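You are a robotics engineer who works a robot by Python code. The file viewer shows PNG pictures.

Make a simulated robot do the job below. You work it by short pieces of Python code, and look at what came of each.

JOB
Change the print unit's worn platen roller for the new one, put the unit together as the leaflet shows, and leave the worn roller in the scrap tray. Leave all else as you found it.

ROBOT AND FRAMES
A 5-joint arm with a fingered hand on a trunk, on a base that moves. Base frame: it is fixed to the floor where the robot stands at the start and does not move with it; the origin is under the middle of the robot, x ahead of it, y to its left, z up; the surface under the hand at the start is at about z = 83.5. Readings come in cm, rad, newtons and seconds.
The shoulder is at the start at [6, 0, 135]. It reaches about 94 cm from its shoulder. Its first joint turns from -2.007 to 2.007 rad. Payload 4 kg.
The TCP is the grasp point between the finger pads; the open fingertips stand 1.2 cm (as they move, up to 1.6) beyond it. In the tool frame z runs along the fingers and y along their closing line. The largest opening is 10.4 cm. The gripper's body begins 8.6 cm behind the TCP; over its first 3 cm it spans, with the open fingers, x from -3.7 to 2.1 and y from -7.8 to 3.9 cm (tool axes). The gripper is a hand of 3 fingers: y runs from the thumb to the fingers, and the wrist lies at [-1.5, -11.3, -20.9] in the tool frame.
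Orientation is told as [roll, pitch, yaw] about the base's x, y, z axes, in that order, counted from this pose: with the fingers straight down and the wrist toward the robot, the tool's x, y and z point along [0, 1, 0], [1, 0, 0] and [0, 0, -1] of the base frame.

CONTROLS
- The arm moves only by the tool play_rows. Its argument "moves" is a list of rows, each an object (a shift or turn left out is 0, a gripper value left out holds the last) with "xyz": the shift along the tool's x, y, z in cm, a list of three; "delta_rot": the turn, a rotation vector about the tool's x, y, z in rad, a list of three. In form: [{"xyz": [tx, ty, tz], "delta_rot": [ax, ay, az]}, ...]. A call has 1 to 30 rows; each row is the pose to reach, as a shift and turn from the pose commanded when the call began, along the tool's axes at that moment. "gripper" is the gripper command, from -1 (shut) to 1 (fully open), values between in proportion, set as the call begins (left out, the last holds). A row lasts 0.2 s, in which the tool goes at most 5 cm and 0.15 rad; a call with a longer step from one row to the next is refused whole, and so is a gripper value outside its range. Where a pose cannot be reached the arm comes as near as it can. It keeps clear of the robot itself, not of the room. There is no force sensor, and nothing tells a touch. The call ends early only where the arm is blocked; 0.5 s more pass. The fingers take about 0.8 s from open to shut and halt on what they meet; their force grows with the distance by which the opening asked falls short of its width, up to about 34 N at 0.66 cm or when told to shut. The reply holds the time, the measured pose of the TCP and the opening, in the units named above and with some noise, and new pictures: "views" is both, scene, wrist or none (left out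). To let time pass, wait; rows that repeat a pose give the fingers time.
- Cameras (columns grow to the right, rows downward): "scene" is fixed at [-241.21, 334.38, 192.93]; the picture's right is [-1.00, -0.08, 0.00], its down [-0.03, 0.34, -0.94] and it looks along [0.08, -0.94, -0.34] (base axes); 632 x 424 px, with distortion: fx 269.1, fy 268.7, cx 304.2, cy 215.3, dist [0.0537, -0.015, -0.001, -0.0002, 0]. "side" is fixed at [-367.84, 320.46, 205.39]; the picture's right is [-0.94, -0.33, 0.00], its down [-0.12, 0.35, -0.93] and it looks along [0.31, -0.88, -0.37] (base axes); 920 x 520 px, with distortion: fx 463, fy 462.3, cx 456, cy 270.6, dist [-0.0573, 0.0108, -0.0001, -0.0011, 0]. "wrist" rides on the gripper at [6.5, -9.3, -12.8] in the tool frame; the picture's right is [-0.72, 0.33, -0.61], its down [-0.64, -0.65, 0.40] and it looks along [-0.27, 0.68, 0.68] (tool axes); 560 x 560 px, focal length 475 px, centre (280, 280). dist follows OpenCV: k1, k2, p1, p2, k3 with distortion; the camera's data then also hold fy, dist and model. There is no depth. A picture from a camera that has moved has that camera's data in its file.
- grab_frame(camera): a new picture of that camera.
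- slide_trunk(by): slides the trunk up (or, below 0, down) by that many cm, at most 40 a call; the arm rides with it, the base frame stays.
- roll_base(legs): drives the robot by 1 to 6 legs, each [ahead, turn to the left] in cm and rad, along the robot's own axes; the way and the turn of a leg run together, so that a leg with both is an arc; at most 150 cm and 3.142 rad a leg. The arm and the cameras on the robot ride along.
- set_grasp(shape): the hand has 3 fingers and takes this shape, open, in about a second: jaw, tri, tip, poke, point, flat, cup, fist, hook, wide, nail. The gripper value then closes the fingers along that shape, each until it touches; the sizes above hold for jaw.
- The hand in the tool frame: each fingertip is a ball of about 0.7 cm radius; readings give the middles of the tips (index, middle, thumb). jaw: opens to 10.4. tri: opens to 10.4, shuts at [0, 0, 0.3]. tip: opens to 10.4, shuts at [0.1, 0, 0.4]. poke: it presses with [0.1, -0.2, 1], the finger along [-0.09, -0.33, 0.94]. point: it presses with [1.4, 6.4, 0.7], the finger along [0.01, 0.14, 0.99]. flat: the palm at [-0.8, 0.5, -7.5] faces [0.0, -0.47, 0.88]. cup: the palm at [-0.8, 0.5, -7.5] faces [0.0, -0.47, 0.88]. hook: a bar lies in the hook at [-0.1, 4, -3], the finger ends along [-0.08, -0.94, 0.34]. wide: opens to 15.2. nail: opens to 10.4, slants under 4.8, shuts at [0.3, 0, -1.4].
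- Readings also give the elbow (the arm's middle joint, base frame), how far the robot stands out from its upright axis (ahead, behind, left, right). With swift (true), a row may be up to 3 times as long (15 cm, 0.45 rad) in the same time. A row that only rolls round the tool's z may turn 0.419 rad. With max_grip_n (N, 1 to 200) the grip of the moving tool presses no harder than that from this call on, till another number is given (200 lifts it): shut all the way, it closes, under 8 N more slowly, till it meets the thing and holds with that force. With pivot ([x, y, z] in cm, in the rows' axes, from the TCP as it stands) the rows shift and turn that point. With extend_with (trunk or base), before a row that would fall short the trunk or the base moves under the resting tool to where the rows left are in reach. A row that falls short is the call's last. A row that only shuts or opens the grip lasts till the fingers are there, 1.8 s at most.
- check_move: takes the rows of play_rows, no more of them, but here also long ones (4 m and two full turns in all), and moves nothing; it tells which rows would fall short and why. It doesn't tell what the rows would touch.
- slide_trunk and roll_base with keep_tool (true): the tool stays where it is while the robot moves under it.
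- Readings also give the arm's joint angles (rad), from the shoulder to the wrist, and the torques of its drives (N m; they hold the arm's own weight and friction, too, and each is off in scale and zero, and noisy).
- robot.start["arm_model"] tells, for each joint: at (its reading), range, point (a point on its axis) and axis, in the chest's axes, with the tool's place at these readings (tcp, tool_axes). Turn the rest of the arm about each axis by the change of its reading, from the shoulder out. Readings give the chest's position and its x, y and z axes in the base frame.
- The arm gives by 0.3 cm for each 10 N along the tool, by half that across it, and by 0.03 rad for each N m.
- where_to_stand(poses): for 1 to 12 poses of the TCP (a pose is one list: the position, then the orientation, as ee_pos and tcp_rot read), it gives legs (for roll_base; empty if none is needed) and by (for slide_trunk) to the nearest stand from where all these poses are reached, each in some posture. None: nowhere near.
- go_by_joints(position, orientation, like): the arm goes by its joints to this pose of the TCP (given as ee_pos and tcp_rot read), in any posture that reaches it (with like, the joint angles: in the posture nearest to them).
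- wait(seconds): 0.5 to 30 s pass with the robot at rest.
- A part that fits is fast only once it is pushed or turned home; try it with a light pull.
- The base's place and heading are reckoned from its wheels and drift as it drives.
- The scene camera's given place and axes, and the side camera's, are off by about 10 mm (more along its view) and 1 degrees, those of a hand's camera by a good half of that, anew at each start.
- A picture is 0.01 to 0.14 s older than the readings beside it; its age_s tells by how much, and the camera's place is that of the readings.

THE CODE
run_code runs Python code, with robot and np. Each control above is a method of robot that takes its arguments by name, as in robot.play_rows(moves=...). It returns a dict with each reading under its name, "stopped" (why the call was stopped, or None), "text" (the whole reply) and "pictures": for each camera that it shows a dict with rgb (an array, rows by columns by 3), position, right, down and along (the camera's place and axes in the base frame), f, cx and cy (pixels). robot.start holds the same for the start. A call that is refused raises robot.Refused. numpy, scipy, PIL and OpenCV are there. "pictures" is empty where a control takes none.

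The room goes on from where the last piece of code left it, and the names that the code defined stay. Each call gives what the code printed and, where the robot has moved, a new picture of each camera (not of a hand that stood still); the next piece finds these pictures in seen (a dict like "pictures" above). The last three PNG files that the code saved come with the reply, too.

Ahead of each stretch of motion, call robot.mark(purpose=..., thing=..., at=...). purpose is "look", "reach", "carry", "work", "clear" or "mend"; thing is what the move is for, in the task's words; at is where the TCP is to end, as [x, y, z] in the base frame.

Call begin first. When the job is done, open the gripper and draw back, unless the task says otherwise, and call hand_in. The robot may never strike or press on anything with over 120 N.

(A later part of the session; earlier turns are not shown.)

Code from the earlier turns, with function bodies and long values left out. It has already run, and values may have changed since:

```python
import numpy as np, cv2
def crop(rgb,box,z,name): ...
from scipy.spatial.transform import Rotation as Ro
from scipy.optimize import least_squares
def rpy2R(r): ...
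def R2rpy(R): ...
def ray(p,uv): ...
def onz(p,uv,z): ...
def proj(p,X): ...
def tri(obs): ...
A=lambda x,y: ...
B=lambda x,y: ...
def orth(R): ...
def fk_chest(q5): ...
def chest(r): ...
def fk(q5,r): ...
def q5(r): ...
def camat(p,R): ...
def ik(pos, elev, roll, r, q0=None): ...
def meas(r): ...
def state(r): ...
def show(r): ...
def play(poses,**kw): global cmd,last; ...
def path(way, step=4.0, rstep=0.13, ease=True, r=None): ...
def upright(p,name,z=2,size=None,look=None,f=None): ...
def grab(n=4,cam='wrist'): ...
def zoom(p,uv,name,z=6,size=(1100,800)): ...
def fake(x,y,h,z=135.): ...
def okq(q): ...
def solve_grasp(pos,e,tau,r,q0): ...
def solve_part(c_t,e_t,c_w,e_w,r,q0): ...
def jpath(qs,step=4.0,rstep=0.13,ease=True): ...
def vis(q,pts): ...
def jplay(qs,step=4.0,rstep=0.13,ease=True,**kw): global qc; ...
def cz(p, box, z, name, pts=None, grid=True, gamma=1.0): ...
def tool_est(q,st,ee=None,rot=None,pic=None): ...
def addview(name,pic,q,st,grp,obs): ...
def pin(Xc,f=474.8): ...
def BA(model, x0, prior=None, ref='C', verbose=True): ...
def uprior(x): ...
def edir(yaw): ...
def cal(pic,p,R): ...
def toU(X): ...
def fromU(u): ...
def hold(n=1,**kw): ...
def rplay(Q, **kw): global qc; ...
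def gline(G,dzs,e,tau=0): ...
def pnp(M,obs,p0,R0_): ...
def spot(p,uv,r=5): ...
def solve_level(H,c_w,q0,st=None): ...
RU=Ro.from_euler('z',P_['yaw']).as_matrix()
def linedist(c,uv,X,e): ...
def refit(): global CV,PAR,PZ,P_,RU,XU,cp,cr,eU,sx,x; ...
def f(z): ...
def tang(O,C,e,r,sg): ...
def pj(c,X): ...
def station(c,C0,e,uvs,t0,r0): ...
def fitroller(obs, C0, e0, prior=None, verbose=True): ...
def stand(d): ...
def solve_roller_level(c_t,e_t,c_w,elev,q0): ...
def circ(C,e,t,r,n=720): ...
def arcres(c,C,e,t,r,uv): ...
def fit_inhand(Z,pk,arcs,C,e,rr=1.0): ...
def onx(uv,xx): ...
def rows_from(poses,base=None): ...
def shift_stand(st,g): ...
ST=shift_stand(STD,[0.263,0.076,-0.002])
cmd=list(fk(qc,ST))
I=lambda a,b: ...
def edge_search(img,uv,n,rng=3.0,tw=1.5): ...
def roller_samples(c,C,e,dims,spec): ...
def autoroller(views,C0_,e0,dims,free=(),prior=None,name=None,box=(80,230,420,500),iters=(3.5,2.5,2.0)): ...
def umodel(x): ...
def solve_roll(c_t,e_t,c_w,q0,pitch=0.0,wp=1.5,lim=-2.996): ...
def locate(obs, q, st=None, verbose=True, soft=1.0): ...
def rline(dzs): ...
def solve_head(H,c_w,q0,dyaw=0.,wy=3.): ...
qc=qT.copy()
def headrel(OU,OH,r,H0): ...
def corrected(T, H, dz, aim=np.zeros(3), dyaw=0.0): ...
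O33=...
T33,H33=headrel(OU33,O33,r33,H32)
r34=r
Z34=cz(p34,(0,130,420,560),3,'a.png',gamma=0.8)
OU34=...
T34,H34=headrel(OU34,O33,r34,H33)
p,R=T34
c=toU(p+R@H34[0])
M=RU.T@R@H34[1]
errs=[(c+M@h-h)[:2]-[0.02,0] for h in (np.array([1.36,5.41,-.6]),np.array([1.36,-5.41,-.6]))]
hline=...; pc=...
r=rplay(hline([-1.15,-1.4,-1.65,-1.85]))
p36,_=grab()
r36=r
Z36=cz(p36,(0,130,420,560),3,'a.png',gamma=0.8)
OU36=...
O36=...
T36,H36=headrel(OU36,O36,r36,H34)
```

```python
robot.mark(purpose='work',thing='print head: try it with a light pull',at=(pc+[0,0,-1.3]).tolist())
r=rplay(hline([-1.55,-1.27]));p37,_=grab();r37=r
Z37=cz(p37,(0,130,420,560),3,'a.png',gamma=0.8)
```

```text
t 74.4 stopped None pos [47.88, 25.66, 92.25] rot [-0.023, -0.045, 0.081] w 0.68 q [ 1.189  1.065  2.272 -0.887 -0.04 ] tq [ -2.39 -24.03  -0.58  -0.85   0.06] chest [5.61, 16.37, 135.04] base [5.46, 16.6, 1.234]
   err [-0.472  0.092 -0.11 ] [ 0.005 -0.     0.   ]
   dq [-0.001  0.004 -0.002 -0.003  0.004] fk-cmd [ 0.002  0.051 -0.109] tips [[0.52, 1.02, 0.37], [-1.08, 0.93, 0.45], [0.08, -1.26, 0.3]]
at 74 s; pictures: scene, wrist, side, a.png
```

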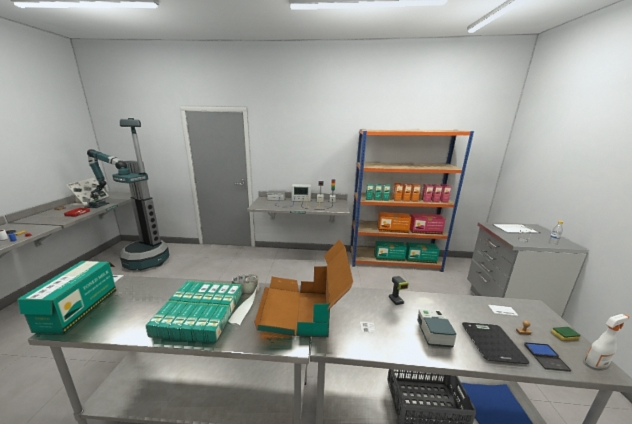

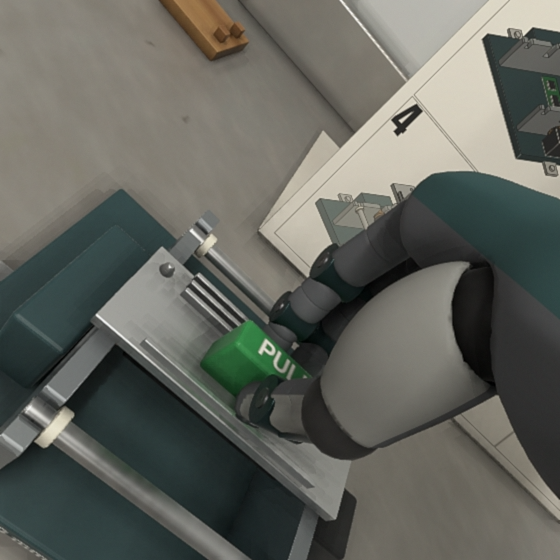

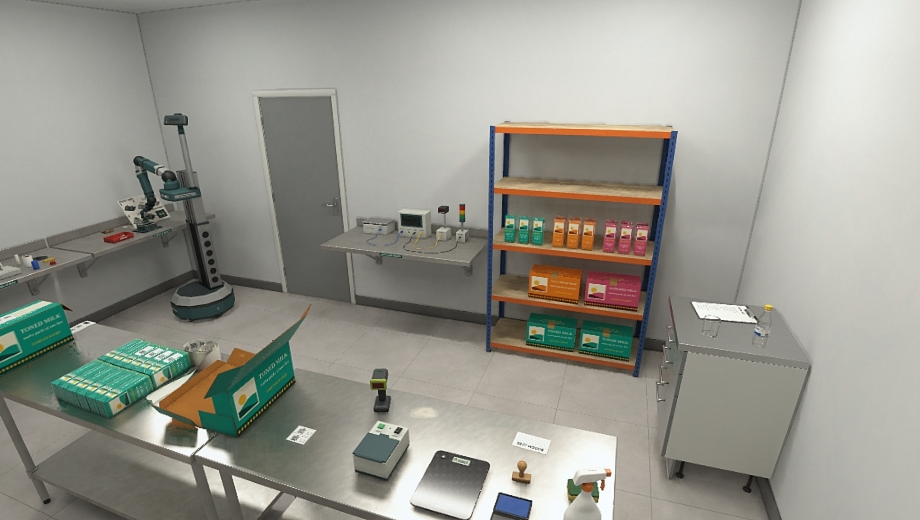

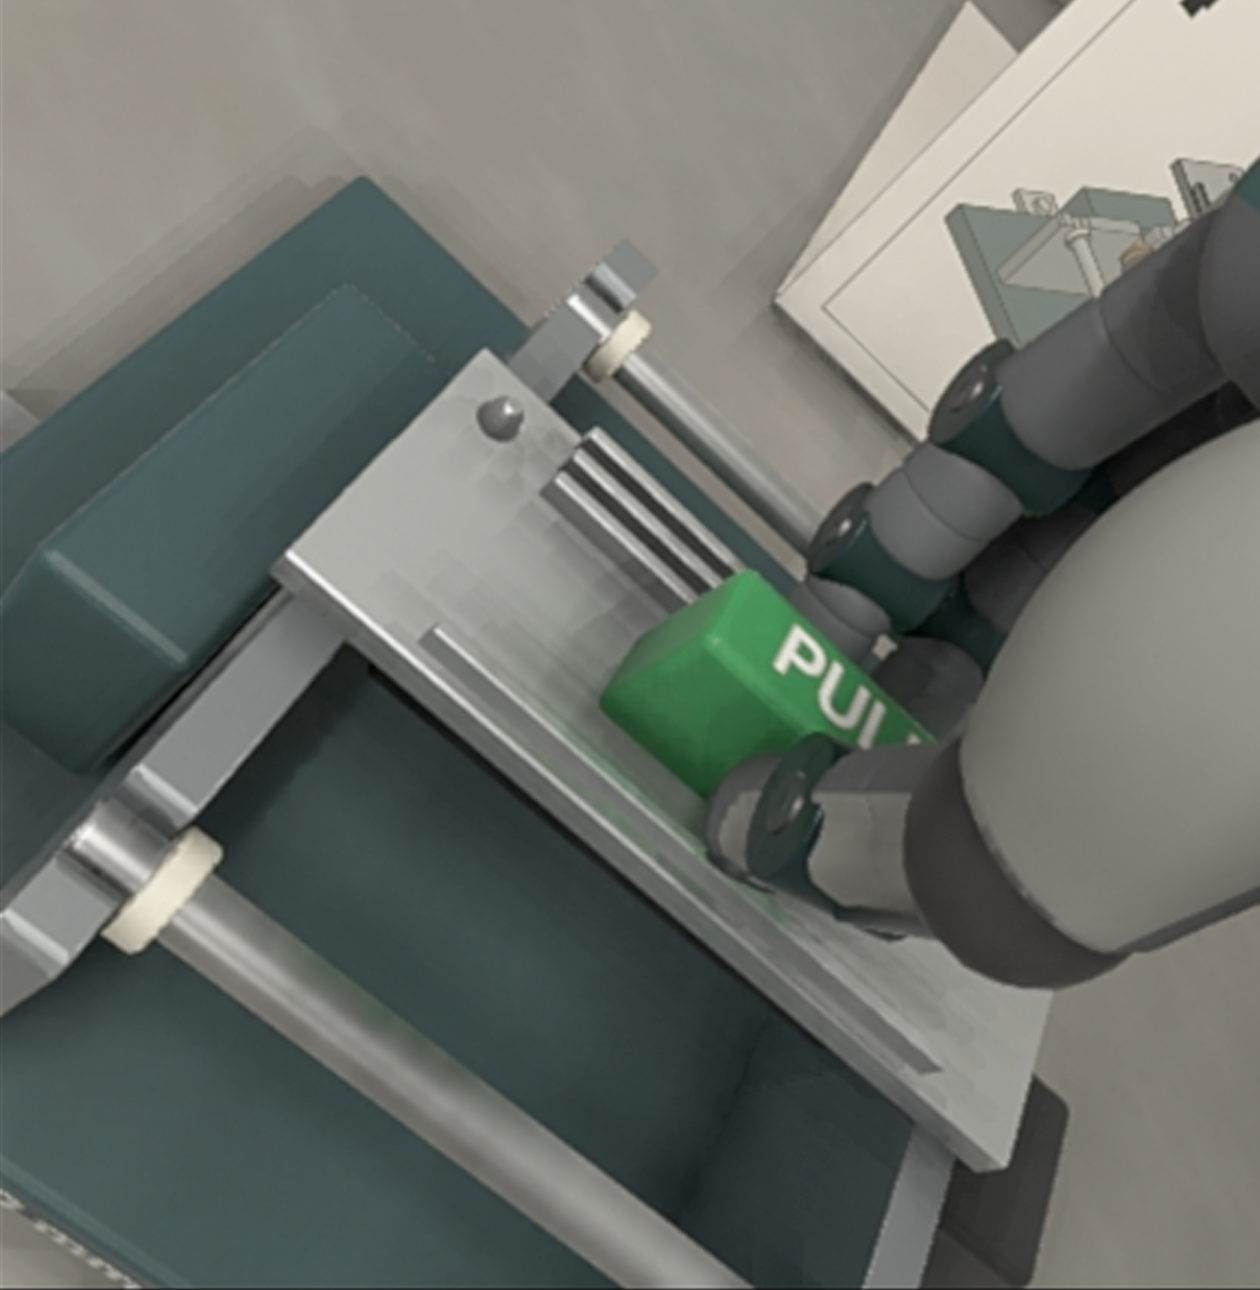

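```python
r=rplay(hline([-1.1]));p38,_=grab();r38=r
Z38=cz(p38,(0,130,420,560),3,'a.png',gamma=0.8)
def track(pa,pb,uv,w=9):
    g=lambda p:cv2.cvtColor(p['rgb'],cv2.COLOR_RGB2GRAY).astype(np.float32)
    A_,B_=g(pa),g(pb);A8,B8=[np.clip((I_-I_.mean())/I_.std()*50+128,0,255).astype(np.uint8) for I_ in (A_,B_)]
    n,st,_=cv2.calcOpticalFlowPyrLK(A8,B8,np.float32([uv])-.5,None,winSize=(2*w+1,2*w+1),maxLevel=2);return tuple(n[0]+.5)
OU38={k:track(p36,p38,v,6) for k,v in OU36.items() if k!='pinL'};O38={k:track(p36,p38,v,5) for k,v in O36.items()}
T38,H38=headrel(OU38,O38,r38,H36)
```

```text
t 74.8 stopped None pos [47.86, 25.64, 92.29] rot [-0.027, -0.046, 0.08] w 0.69 q [ 1.19   1.063  2.274 -0.888 -0.04 ] tq [ -0.53 -23.84   0.11  -1.17   0.04] chest [5.71, 16.55, 134.98] base [5.46, 16.6, 1.234]
   err [-0.492  0.072 -0.24 ] [ 0.001 -0.002 -0.001]
   dq [ 0.     0.008 -0.004 -0.006  0.004] fk-cmd [-0.001  0.01  -0.203] tips [[0.52, 1.02, 0.37], [-1.05, 0.94, 0.47], [0.08, -1.26, 0.3]]
 shift [-0.309  0.043 -0.089 -0.001 -0.     0.   ] res {'bBL': [0.0, 0.0], 'cFL': [0.3, 0.1], 'cBL': [-0.6, 0.2], 'leaf': [0.6, -0.1], 'box': [-0.2, -0.2], 'postL': [-0.1, 0.1]}
  res {'hBL': [-0.1, -0.8], 'hFL': [0.0, 0.1], 'hFR': [-0.2, 0.4], 'P0': [0.0, -0.9], 'P1': [-0.7, -0.1], 'finL': [0.4, 0.3], 'ribL': [0.5, 0.9]} sd [0.011 0.02  0.029 0.007 0.004 0.003]
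 tool vs cmd [-0.309  0.053 -0.292] [ 0.001 -0.002 -0.002]
 head centre [-0.009  0.012  0.029] rot [-0.002 -0.009 -0.003]
  hole 1 offset from seated [0.012 0.007 0.032]
  hole -1 offset from seated [-0.021  0.007  0.049]
at 75 s; pictures: scene, wrist, side, a.png
```

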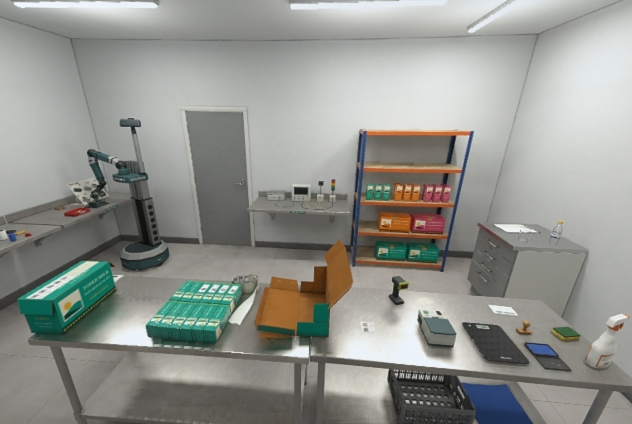

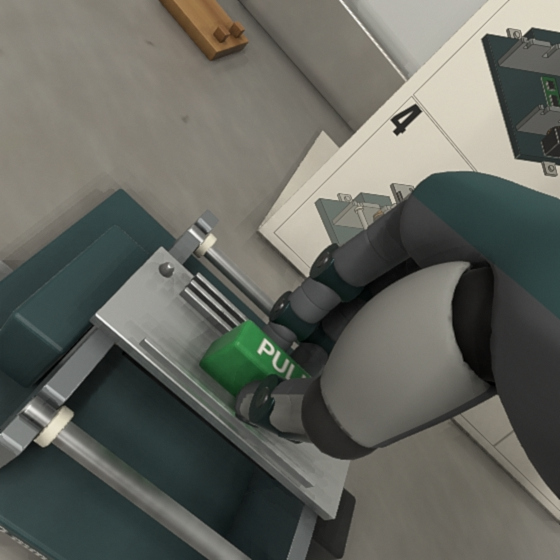

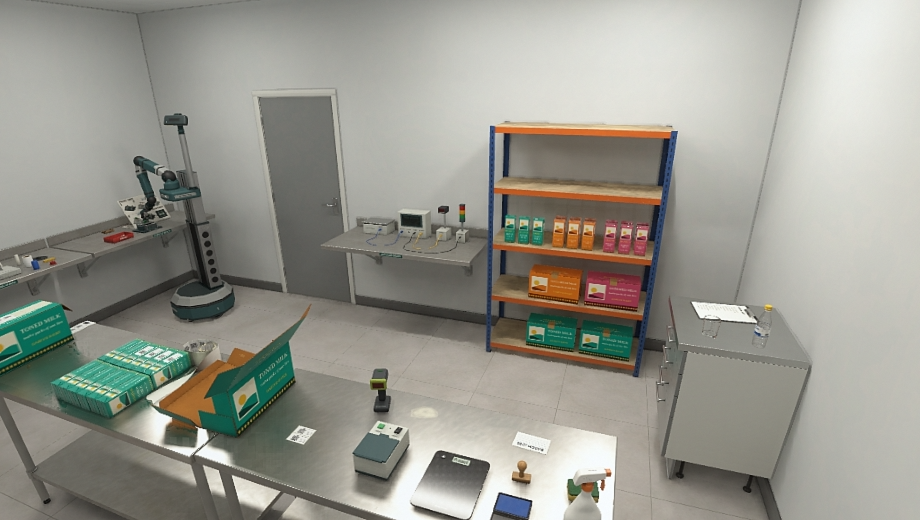

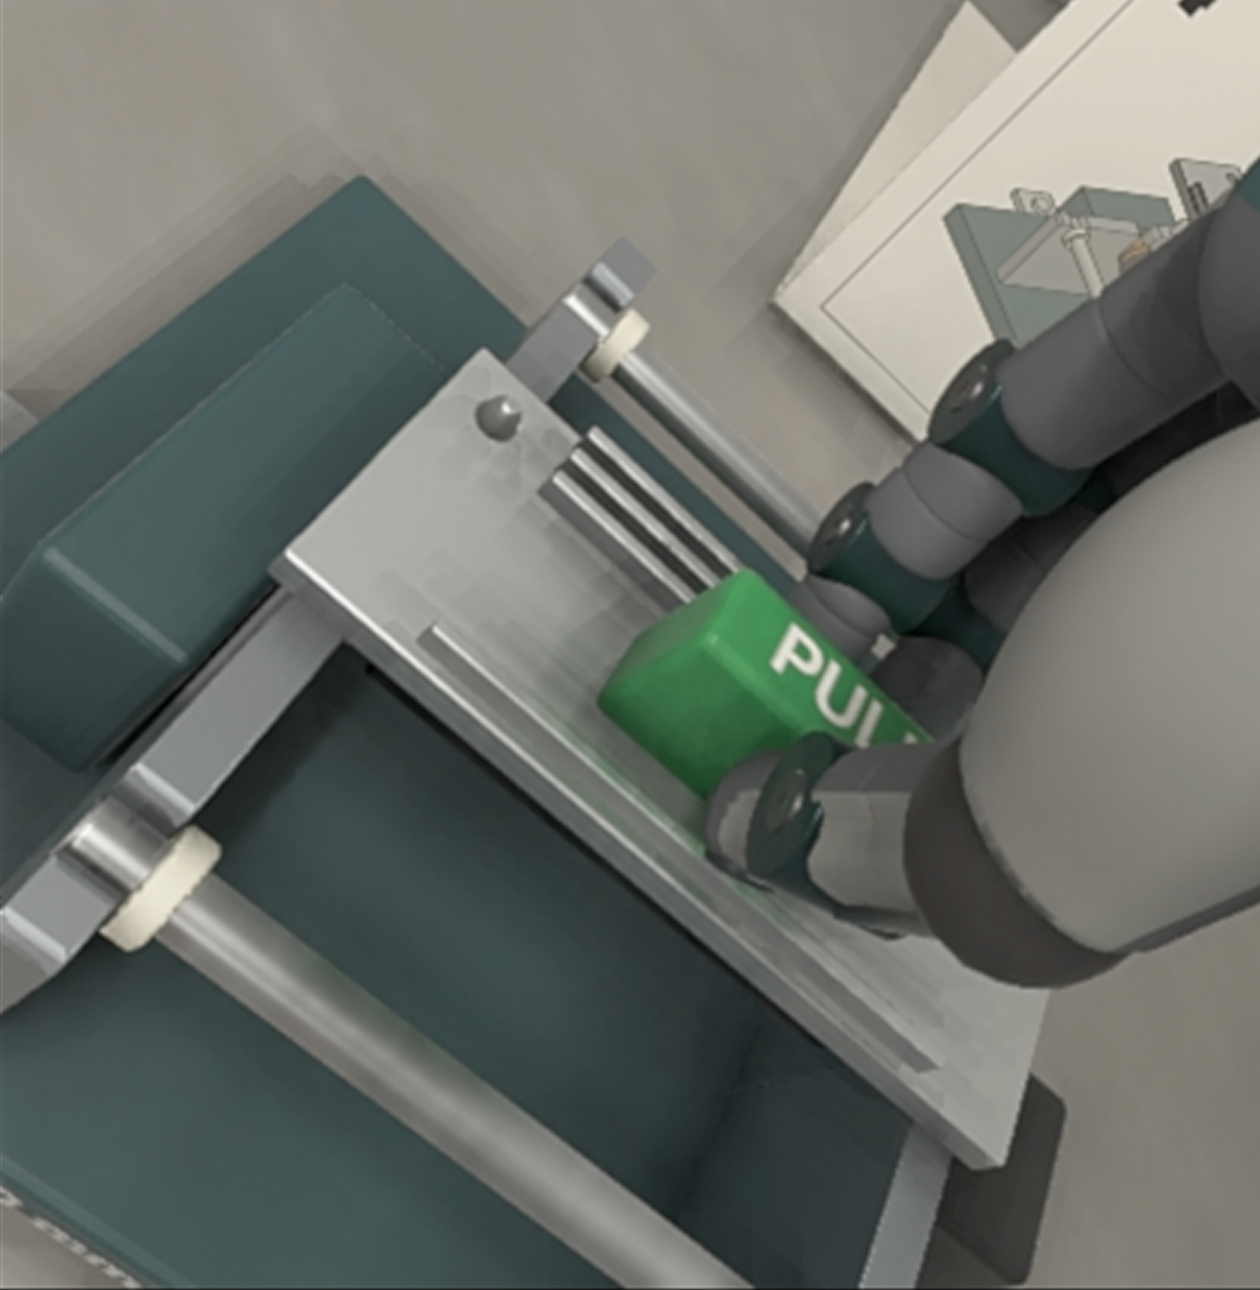

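```python
qf=ik(np.array([44,22,102.]),1.1,0.05,ST,qc)[0];print(qf,okq(qf))
Q=hline([-1.3,-1.2,0.0,2.2])
robot.mark(purpose='clear',thing='print unit',at=[44,22,102])
keep=cmd;cmd=list(fk(Q[-1],ST));P2=jpath([Q[-1],qf],step=3);cmd=keep
r=play([fk(q,ST) for q in Q]+P2,gripper=1);qc=qf.copy()
p39,_=grab();r39=r
Z39=cz(p39,(0,140,320,510),4,'a.png')
sd3,_=grab(6,'side');crop(sd3['rgb'],(70,160,230,270),7,'b.png')
```

```text
[ 1.292  0.646  2.459 -0.435  0.05 ] True
t 76.7 stopped None pos [43.5, 21.97, 101.99] rot [0.024, 0.174, -0.094] w 9.7 q [ 1.29   0.648  2.464 -0.445  0.054] tq [  0.4  -18.94  -1.43  -0.44  -0.02] chest [5.71, 16.59, 134.99] base [5.46, 16.6, 1.234]
   err [-0.5  -0.03 -0.01] [ 0.001 -0.002  0.003]
at 79 s; pictures: scene, wrist, side, a.png, b.png
```

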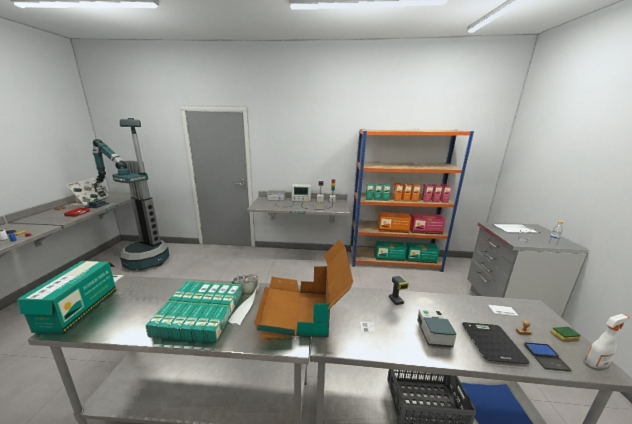

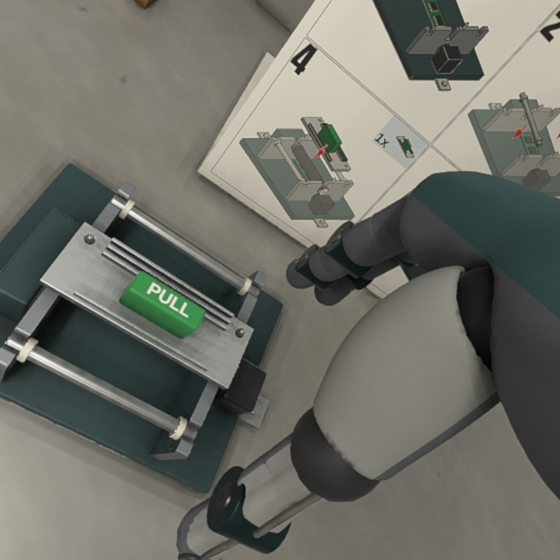

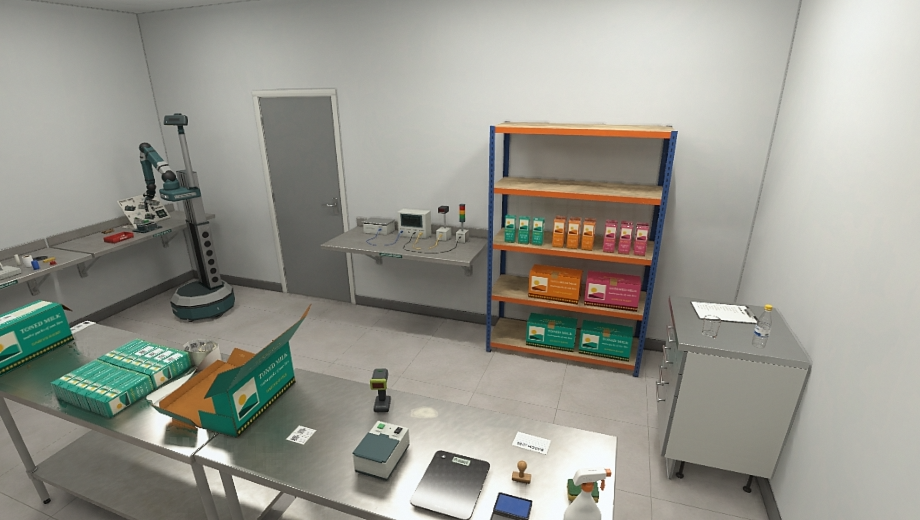

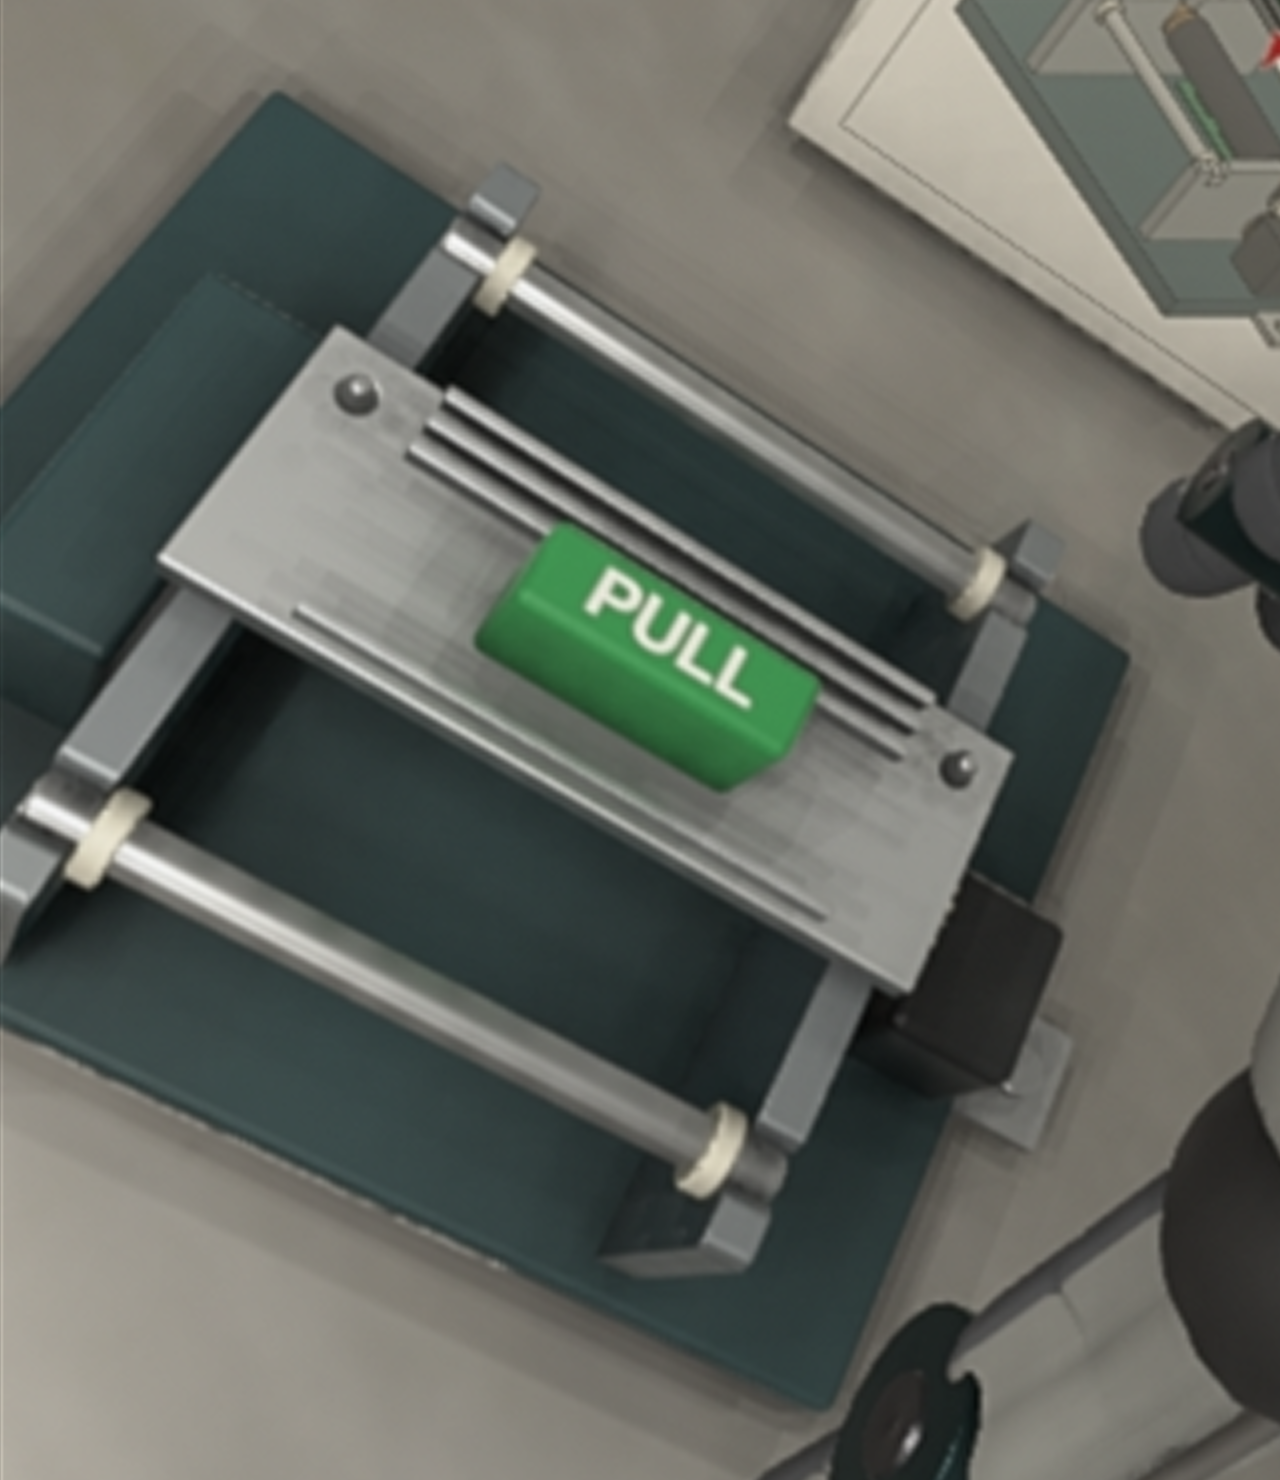

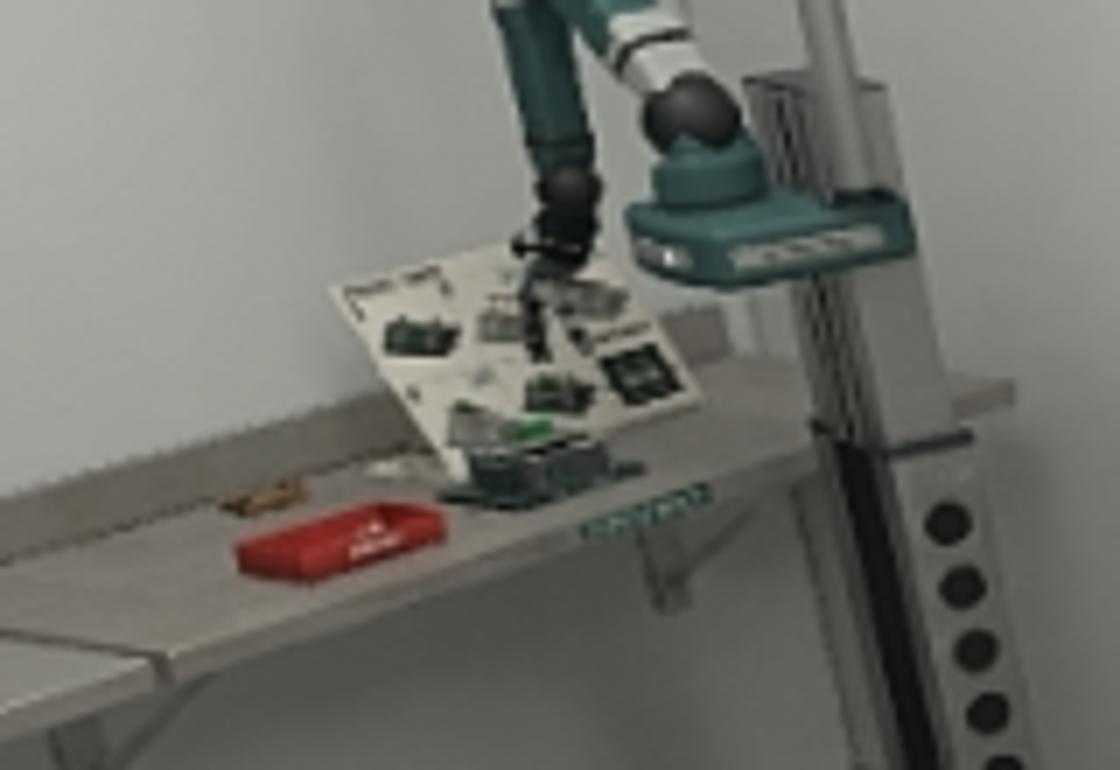

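Request:
hand_in()

```text
Handed in.
```

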